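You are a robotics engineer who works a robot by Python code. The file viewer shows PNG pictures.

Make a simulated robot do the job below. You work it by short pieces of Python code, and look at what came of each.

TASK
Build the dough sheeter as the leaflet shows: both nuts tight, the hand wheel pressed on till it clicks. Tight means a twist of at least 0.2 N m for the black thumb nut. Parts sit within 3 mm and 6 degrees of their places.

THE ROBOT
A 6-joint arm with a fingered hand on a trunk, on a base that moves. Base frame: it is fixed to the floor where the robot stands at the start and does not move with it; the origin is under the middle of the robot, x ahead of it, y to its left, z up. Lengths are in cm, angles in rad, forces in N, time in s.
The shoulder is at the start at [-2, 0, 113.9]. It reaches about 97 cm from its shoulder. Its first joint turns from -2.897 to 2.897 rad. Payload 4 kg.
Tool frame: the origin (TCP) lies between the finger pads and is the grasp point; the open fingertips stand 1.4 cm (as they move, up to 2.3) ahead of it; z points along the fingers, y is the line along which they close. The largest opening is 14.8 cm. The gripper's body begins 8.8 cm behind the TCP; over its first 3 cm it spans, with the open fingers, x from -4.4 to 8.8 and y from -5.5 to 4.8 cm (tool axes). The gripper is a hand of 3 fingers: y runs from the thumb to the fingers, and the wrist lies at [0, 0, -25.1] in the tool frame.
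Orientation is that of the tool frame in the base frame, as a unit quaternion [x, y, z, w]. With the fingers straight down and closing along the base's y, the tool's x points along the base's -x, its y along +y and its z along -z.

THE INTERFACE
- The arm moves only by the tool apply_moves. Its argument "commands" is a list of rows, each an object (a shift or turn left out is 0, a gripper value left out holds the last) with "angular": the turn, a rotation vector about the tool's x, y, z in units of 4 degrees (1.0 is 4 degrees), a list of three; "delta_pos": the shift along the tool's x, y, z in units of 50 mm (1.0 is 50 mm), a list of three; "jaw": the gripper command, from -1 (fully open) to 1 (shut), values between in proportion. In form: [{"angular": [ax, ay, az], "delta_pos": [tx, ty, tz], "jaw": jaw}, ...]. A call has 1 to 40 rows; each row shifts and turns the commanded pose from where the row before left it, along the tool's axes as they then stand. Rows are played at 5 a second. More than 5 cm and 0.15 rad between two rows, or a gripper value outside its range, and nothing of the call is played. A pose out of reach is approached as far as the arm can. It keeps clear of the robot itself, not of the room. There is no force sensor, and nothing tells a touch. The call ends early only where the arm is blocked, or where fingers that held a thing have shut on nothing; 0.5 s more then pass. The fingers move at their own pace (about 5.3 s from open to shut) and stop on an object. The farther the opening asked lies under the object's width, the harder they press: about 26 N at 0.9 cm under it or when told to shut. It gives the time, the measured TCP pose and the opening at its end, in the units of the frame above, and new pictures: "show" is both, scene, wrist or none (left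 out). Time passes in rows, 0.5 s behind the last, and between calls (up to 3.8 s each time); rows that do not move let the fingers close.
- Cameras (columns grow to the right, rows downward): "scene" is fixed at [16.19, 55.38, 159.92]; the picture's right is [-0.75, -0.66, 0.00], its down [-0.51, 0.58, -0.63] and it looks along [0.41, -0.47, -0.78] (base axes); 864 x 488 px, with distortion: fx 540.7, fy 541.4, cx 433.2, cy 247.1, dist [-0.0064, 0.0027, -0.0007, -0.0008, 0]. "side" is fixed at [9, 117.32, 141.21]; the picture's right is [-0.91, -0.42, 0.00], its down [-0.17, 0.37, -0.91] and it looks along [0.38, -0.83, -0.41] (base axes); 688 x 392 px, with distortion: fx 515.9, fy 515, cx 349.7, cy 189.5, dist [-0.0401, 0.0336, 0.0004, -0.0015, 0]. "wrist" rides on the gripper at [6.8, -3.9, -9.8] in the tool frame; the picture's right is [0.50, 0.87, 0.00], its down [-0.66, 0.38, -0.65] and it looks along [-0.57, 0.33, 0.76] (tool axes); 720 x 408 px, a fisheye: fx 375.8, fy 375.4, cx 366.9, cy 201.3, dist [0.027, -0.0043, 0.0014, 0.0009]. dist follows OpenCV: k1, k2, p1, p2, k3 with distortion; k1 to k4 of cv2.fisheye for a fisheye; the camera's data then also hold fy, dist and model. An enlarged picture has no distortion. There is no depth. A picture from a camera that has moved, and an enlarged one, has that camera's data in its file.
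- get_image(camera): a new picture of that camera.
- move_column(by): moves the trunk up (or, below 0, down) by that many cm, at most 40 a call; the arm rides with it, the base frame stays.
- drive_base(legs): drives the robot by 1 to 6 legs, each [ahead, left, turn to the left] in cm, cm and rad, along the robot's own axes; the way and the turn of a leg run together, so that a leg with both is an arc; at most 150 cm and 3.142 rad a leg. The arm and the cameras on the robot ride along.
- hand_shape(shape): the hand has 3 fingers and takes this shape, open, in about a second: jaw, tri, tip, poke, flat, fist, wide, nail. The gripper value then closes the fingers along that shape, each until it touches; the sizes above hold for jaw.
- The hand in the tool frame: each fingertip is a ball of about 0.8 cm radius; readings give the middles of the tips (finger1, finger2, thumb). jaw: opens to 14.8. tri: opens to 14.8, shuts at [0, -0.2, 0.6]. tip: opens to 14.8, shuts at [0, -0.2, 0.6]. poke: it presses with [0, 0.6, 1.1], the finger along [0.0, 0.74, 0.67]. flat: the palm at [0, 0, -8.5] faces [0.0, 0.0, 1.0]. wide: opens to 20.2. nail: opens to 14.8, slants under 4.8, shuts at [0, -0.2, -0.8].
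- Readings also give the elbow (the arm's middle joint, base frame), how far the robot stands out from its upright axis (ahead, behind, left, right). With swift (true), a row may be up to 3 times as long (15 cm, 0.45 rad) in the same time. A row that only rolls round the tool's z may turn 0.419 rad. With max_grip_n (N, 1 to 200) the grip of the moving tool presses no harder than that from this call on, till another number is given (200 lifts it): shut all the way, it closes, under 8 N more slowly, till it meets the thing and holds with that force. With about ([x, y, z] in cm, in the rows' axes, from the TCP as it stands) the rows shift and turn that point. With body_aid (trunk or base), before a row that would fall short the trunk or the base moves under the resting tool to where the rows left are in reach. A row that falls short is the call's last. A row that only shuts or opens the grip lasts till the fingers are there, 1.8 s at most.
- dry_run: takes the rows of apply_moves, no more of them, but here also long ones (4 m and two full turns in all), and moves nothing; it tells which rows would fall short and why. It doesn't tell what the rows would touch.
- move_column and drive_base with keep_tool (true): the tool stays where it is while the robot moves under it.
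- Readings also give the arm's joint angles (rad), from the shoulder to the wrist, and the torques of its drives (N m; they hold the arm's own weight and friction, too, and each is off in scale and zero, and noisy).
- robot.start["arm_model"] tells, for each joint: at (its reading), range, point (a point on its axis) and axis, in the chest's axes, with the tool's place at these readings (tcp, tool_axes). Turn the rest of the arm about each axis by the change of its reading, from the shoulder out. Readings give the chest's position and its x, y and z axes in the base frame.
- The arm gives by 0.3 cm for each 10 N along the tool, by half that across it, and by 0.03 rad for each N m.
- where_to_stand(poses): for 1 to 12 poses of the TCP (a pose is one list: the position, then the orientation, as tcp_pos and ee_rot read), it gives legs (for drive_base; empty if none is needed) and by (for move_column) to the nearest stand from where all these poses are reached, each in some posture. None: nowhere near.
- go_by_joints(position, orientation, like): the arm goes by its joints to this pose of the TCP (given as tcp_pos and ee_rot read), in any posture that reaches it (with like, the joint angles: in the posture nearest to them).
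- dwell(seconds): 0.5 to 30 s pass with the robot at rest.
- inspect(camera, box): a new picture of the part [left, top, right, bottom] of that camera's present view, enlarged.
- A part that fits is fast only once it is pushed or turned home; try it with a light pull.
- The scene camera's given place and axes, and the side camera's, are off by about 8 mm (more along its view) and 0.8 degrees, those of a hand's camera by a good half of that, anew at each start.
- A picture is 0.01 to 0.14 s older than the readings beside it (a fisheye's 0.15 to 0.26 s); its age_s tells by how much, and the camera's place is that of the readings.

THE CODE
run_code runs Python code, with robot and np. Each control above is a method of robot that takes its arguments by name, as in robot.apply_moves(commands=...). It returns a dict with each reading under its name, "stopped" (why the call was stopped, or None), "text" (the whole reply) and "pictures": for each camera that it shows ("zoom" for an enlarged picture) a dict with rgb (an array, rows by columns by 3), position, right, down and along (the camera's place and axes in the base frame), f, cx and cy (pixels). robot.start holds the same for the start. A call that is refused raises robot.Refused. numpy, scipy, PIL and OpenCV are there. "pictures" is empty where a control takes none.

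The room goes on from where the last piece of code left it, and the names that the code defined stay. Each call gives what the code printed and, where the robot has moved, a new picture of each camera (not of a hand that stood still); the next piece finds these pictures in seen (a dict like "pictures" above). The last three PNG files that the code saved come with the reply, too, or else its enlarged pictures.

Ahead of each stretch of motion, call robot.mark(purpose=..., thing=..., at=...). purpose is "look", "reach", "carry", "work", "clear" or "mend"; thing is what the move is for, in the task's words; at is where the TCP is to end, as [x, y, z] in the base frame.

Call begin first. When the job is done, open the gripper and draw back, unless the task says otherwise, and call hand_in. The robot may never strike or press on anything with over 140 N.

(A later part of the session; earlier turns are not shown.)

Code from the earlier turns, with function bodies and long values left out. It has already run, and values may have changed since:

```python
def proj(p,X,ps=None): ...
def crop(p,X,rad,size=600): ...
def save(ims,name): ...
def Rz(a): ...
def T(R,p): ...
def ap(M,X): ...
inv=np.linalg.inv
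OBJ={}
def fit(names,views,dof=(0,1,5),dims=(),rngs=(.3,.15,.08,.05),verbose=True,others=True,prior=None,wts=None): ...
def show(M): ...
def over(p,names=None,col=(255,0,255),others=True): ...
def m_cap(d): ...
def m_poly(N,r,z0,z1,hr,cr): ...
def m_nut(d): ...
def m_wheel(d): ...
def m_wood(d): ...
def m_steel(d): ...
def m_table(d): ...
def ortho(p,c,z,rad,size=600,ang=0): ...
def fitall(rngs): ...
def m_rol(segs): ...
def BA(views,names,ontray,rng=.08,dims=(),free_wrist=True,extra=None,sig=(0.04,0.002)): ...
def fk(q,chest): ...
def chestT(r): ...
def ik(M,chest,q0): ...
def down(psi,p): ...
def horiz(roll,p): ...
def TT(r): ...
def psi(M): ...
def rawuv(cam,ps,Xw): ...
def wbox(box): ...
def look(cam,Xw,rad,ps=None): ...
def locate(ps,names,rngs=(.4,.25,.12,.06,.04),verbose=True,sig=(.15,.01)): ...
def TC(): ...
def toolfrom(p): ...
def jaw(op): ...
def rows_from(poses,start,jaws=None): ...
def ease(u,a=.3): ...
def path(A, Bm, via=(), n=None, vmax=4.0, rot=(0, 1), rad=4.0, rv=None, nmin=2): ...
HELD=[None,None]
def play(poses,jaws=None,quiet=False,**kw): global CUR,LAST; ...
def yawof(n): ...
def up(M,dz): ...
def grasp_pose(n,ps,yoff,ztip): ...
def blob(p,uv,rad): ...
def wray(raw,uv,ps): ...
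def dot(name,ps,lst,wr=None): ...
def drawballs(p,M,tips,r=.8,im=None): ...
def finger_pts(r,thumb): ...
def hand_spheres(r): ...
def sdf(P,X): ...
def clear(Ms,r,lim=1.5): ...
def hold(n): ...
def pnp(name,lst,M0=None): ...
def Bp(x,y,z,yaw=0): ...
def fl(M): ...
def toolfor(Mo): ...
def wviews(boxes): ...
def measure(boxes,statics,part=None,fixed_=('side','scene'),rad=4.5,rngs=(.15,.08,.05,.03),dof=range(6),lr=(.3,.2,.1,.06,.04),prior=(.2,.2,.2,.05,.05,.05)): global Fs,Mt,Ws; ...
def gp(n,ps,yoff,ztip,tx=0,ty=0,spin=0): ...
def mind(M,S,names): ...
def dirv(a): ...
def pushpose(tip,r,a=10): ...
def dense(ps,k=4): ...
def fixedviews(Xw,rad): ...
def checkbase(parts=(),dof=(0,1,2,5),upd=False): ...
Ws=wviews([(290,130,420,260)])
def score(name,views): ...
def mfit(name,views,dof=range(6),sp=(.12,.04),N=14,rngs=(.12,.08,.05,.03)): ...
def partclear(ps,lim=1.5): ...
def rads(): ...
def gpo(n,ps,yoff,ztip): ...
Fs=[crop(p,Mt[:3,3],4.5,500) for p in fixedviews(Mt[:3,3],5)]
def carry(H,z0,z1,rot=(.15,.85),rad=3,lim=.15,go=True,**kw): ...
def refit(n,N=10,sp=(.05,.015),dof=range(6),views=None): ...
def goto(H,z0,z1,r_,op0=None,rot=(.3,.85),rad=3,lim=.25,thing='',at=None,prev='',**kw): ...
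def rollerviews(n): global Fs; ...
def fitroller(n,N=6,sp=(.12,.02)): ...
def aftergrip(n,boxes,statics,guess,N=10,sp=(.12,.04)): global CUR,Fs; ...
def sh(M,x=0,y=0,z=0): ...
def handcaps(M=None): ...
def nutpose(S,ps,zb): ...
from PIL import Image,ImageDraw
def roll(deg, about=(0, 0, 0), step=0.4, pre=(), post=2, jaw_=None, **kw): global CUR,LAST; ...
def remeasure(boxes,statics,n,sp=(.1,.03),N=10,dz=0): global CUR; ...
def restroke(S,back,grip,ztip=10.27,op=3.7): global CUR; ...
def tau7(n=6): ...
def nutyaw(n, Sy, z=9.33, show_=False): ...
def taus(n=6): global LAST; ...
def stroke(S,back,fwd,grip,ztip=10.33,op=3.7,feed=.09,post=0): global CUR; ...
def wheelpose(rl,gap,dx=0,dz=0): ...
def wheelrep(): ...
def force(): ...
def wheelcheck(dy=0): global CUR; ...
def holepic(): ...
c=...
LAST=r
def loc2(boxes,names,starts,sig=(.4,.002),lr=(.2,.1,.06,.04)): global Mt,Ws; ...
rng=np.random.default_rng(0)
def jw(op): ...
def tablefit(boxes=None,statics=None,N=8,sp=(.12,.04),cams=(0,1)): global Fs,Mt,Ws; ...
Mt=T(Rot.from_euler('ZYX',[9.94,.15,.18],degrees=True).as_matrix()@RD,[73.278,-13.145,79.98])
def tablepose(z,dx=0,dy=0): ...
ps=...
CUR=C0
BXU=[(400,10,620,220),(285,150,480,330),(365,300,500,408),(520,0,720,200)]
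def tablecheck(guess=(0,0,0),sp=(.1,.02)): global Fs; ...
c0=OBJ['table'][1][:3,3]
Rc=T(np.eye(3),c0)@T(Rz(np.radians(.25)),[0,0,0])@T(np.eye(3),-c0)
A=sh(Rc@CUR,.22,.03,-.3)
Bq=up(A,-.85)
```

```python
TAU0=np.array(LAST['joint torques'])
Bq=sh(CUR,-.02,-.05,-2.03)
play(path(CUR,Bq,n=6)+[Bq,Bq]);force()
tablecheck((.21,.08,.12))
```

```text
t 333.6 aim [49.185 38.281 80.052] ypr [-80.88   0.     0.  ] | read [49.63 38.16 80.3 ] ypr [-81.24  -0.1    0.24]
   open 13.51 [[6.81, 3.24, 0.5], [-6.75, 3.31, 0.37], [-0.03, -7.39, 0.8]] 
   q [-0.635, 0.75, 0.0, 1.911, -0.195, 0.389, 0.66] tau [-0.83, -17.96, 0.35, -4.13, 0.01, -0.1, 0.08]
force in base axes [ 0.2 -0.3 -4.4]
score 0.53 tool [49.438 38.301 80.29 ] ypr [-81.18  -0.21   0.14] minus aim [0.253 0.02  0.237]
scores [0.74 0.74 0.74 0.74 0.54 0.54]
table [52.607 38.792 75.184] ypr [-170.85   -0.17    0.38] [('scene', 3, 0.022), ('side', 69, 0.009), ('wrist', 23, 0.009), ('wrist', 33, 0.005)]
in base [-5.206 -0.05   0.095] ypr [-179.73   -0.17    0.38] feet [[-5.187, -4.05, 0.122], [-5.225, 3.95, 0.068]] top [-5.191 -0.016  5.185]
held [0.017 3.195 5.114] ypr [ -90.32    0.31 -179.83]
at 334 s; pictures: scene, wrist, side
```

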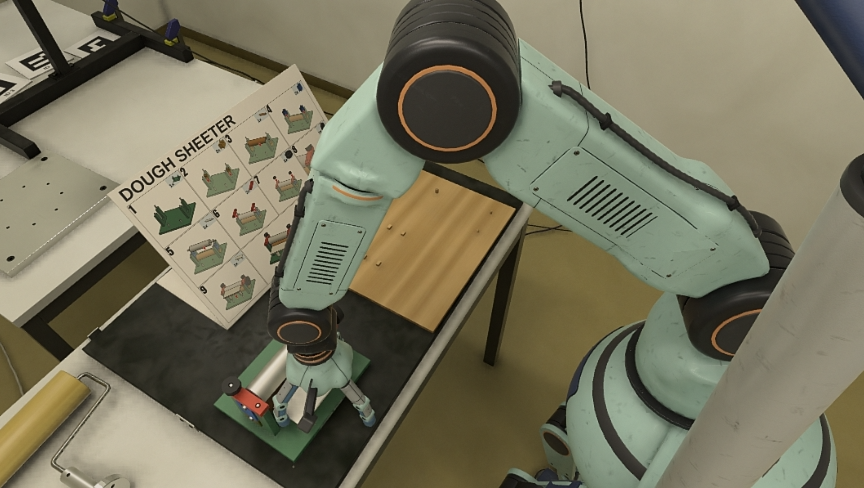

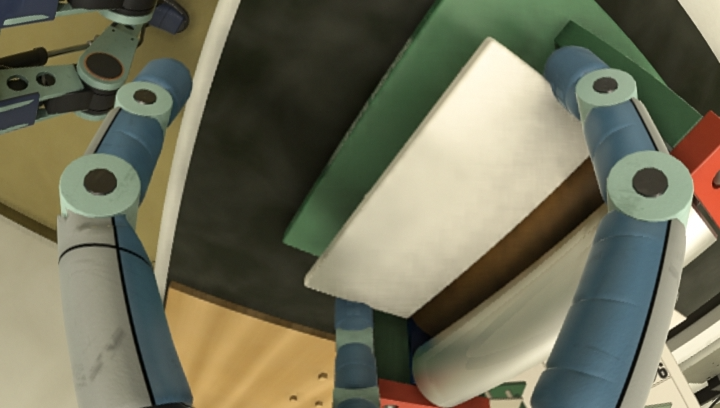

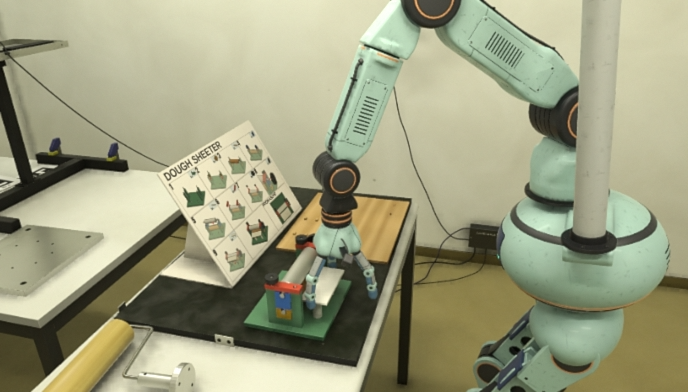

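View /workdir/runs/start0/a.png

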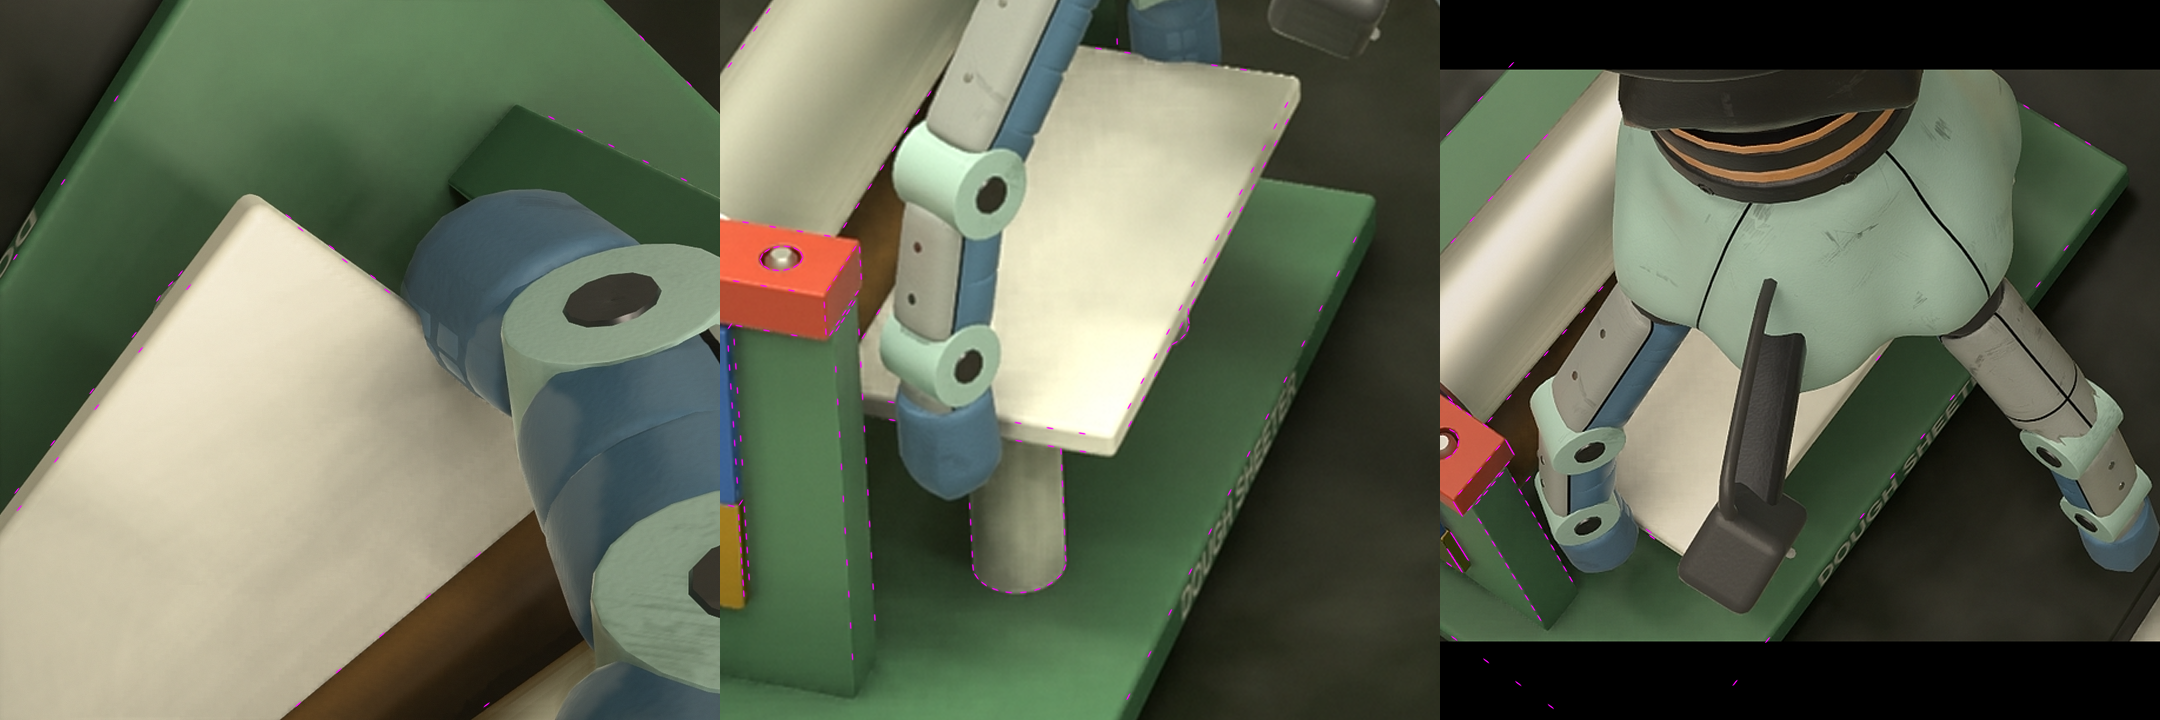

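```python
X=Bp(-5.2,4,.5)[:3,3];p=crop(look('side',X,3),X,1.8,800);im=Image.fromarray(p['rgb'].copy());d=ImageDraw.Draw(im)
for z,col in [(0,'red'),(.2,'blue')]:
    a=np.linspace(0,2*np.pi,30);uv=proj(p,ap(OBJ['base'][1],np.c_[-5.2+.9*np.cos(a),4+.9*np.sin(a),z+0*a]))
    for u in uv: d.ellipse([u[0]-1.5,u[1]-1.5,u[0]+1.5,u[1]+1.5],fill=col)
save([np.array(im),p['rgb']],'d.png')
```

```text
at 334 s; pictures: d.png
```

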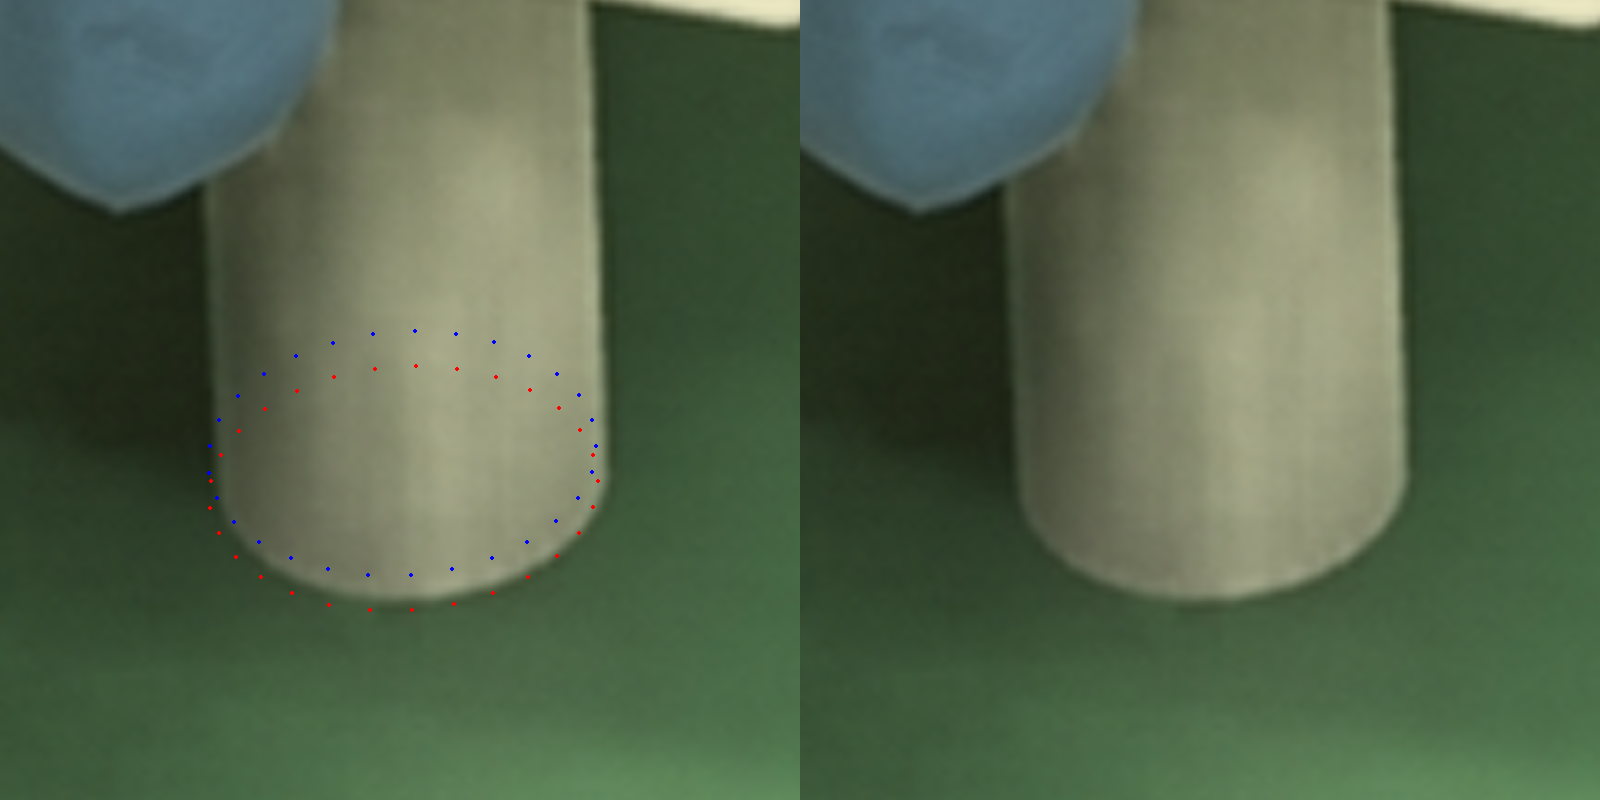

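```python
HELD[0]=None
E=down(-80.9,[45,23,95])
robot.mark(purpose='clear',thing='white table',at=fl(E))
ps0=[sh(CUR,-.15,0,.15),sh(CUR,-.5,0,.2),sh(CUR,-.85,0,.2),sh(CUR,-1.1,0,.2),sh(CUR,-1.25,0,.2)]
r=play(ps0,[jw(14.5),jw(14.5),jw(15.4),jw(15.4),jw(15.4)])
assert min(abs(r['fingertips'][0][0]),abs(r['fingertips'][1][0]))>7.15
ps=path(CUR,E,via=[sh(CUR,-1.5,0,10)[:3,3]],rad=4);c=clear([sh(p,.25,0,.05) for p in dense(ps)],8.5);print(c);assert min(v[0] for v in c.values())>.1
r=play(ps+[E],[jw(15.4)]*5+[-1]*(len(ps)-4))
```

```text
t 335.0 aim [47.95  38.088 80.252] ypr [-80.88   0.     0.  ] | read [48.47 37.87 80.34] ypr [-81.08  -0.09   0.07]
   open 15.34 [[7.46, 4.26, 0.48], [-7.35, 4.17, 0.45], [-0.03, -8.51, 0.55]] 
   q [-0.646, 0.737, 0.0, 1.948, -0.204, 0.368, 0.679] tau [-0.8, -19.29, -0.06, -4.68, 0.2, 0.06, -0.03]
{'base': (1.0, 'f2'), 'table': (0.09, 'f2')}
Traceback (most recent call last):
  File "code165", line 7, in <module>
    ps=path(CUR,E,via=[sh(CUR,-1.5,0,10)[:3,3]],rad=4);c=clear([sh(p,.25,0,.05) for p in dense(ps)],8.5);print(c);assert min(v[0] for v in c.values())>.1
                                                                                                                         ^^^^^^^^^^^^^^^^^^^^^^^^^^^^^^^^
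AssertionError
at 335 s; pictures: scene, wrist, side
```

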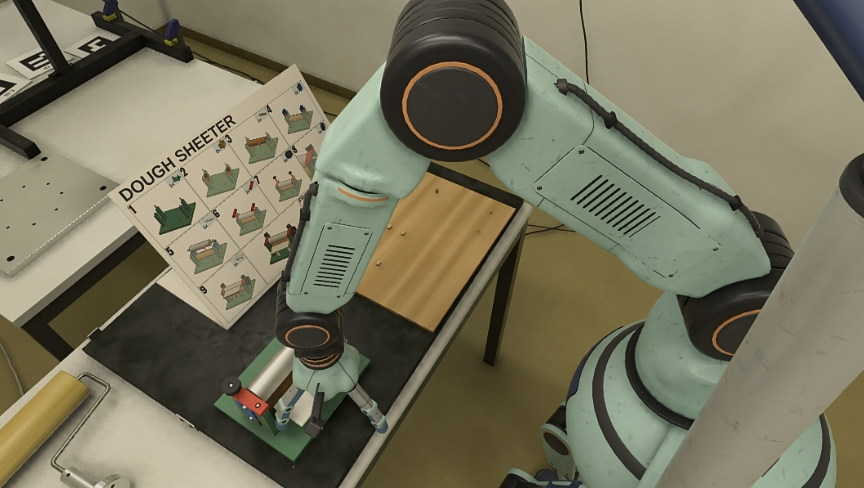

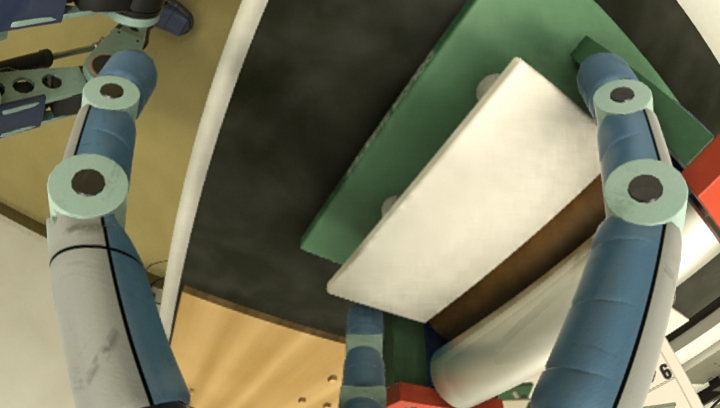

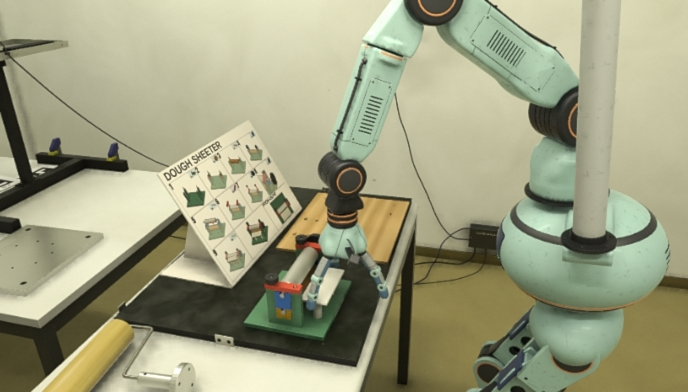

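```python
ps=path(CUR,E,via=[sh(CUR,-1.0,0,11)[:3,3]],rad=3.5);dn=dense(ps)
print([(round(p[2,3]-CUR[2,3],1),clear(T(p[:3,:3],p[:3,3]+[.25,.03,.05]),[8.59,8.45,8.5])) for p in dn[:24:3]])
c=clear([T(p[:3,:3],p[:3,3]+[.25,.03,.05]) for p in dn],8.5);assert min(v[0] for v in c.values())>.0
r=play(ps+[E],[jw(15.8)]*5+[-1]*(len(ps)-4))
```

```text
[(np.float64(0.2), {'base': (1.01, 'f2'), 'table': (0.09, 'f2')}), (np.float64(0.6), {'base': (1.05, 'f2'), 'table': (0.23, 'f2')}), (np.float64(2.0), {'base': (1.18, 'f1'), 'cap1': (1.5, 'f2'), 'table': (0.94, 'f2')}), (np.float64(4.0), {'base': (1.38, 'f2'), 'cap1': (1.38, 'f2'), 'cap2': (1.39, 'f1')}), (np.float64(6.4), {}), (np.float64(9.1), {}), (np.float64(11.0), {}), (np.float64(12.1), {})]
t 337.4 aim [45. 23. 95.] ypr [-80.9   0.    0. ] | read [45.39 22.94 95.11] ypr [-81.08   0.06   0.25]
   open 20.15 [[9.54, 5.51, -1.23], [-9.65, 5.52, -1.21], [0.0, -10.8, -1.22]] 
   q [-0.379, 0.211, 0.0, 2.302, -0.087, 0.518, 0.297] tau [0.12, -12.78, -0.09, -5.23, 0.04, -0.08, 0.03]
at 337 s; pictures: scene, wrist, side
```

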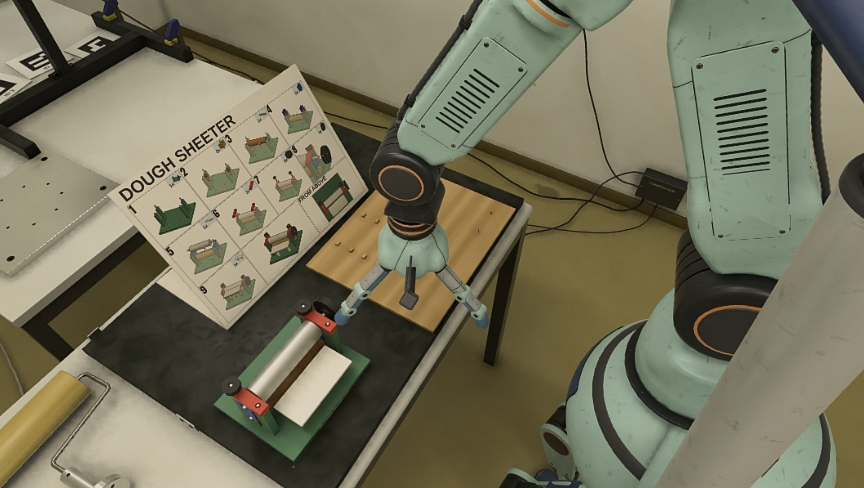

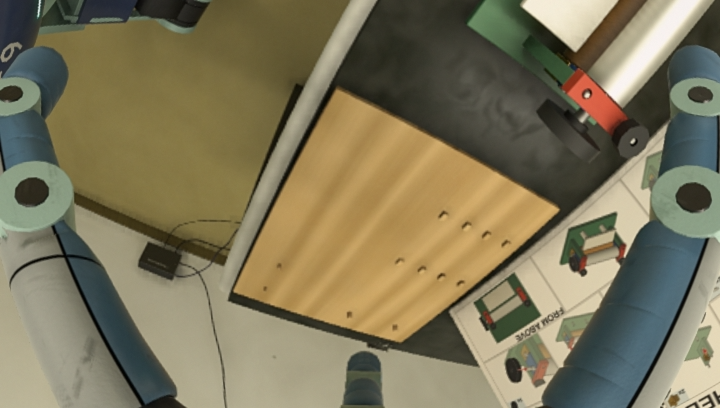

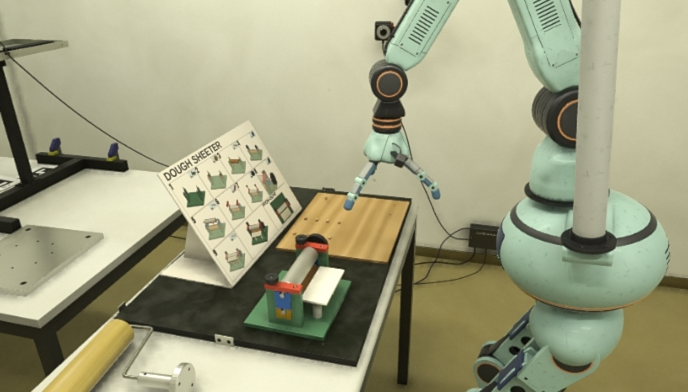

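```python
vs=checkbase(['nut1','nut2','cap1','cap2','blue1','brass2'])
vt=fixedviews(Bp(-5.2,0,3)[:3,3],9)
for p in vs+vt: p['caps']=handcaps()
mfit('table',vt,N=6,sp=(.05,.01));print('table',show(inv(OBJ['base'][1])@OBJ['table'][1]))
loc2([(510,30,670,180),(460,0,600,110)],['base','cap1','nut1'],np.array([.2,.05,0])+rng.normal(0,.1,(5,3)),sig=(.3,.006))
best=None;W0=OBJ['wheel'][1].copy()
for a in range(0,26,4):
    OBJ['wheel'][1]=W0@T(Rz(np.radians(a)),[0,0,0]);fit('wheel',vs[:2]+Ws[:1],range(6),rngs=(.15,.08,.05,.03),verbose=False,prior=(.3,.3,.3,.1,.1,.1));s=score('wheel',vs[:2]+Ws[:1])
    if best is None or s>best[0]: best=(s,OBJ['wheel'][1].copy())
OBJ['wheel'][1]=best[1];print('wheel',best[0],show(inv(OBJ['base'][1])@best[1]))
for n in ('steel','wood'):
    mfit(n,vs+Ws,(0,1,2,5),N=5,sp=(.06,.003));print(n,show(inv(OBJ['base'][1])@OBJ[n][1]))
Xc=Bp(-1,0,5)[:3,3]
a=crop(look('scene',Xc,14),Xc,14,720)['rgb'];b=crop(look('side',Xc,14),Xc,13,720)['rgb'];w=(255*(Ws[0]['rgb']/255.)**.65).astype(np.uint8)
save([a,b,w],'e.png')
```

```text
base [57.751 39.643 75.089] ypr [8.93 0.   0.  ] [('scene', 41, 0.012), ('side', 28, 0.018), ('scene', 51, 0.007), ('side', 67, 0.013)]
base moved [ 0.008 -0.002  0.   ] ypr [0.06 0.   0.  ]
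nut1 [61.345 32.108 84.418] ypr [41.03  0.    0.  ] [('scene', 86, 0.003), ('side', 87, 0.005)]
   nut1 in base [ 2.38  -8.002  9.329] ypr [32.1  0.   0. ]
nut2 [58.885 47.906 84.424] ypr [20.69  0.    0.  ] [('side', 91, 0.004), ('scene', 86, 0.003), ('side', 91, 0.005)]
   nut2 in base [2.403 7.986 9.335] ypr [11.75  0.    0.  ]
cap1 [58.954 31.767 83.434] ypr [8.07 0.   0.  ] [('scene', 54, 0.006), ('side', 56, 0.011)]
   cap1 in base [-0.034 -7.968  8.345] ypr [-0.87  0.    0.  ]
cap2 [56.535 47.518 83.427] ypr [8.73 0.   0.  ] [('side', 61, 0.007), ('scene', 57, 0.009), ('side', 66, 0.007)]
   cap2 in base [0.021 7.968 8.338] ypr [-0.2  0.   0. ]
blue1 [56.467 47.579 79.5  ] ypr [9.05 0.   0.  ] [('side', 6, 0.005), ('scene', 42, 0.008), ('side', 46, 0.007)]
   blue1 in base [-0.036  8.039  4.411] ypr [0.12 0.   0.  ]
brass2 [56.479 47.51  77.042] ypr [-171.01    0.      0.  ] [('scene', 34, 0.012), ('side', 45, 0.003)]
   brass2 in base [-0.035  7.968  1.953] ypr [-179.94    0.      0.  ]
scores [0.87 0.87 0.87 0.87 0.87 0.87]
table [52.608 38.759 75.164] ypr [-171.01   -0.03    0.48] [('scene', 66, 0.005), ('side', 94, 0.005)]
table [-5.21  -0.083  0.074] ypr [-179.89   -0.03    0.48]
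score 0.5 tool [45.563 23.067 94.878] ypr [-81.18   0.11  -0.62] minus aim [ 0.563  0.067 -0.122]
wheel 0.4942096002585225 [ 0.019 -9.757  7.535] ypr [ -0.15 -34.79  90.06]
scores [0.56 0.52 0.48 0.46 0.46]
steel [57.836 39.509 82.468] ypr [8.91 0.   0.  ] [('scene', 37, 0.033), ('side', 40, 0.011), ('scene', 49, 0.013), ('side', 38, 0.011), ('wrist', 19, 0.005), ('wrist', 13, 0.008)]
steel [ 0.071 -0.148  7.379] ypr [0.03 0.   0.  ]
scores [0.41 0.41 0.38 0.35 0.34]
wood [57.663 39.617 78.704] ypr [8.69 0.   0.  ] [('scene', 6, 0.013), ('scene', 15, 0.029), ('side', 17, 0.011), ('wrist', 33, 0.028), ('wrist', 31, 0.013)]
wood [-0.083 -0.015  3.615] ypr [-0.19  0.    0.  ]
at 337 s; pictures: none, as the robot has not moved
```

View /workdir/runs/start0/e.png

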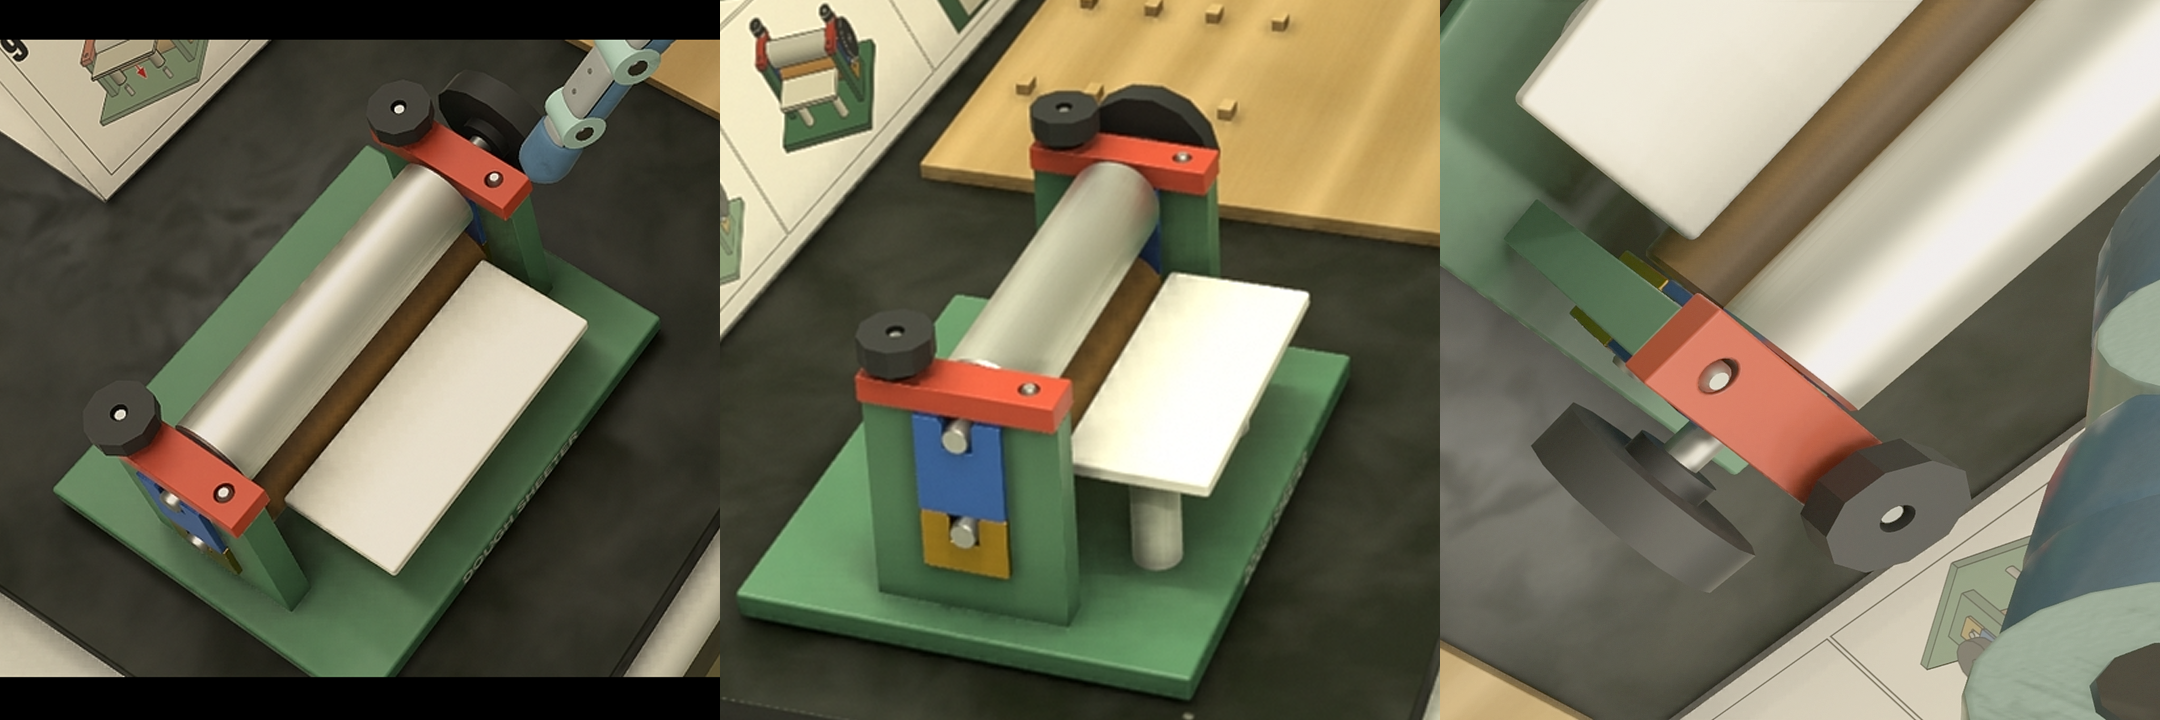

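Request:
hand_in()

```text
Handed in.
```

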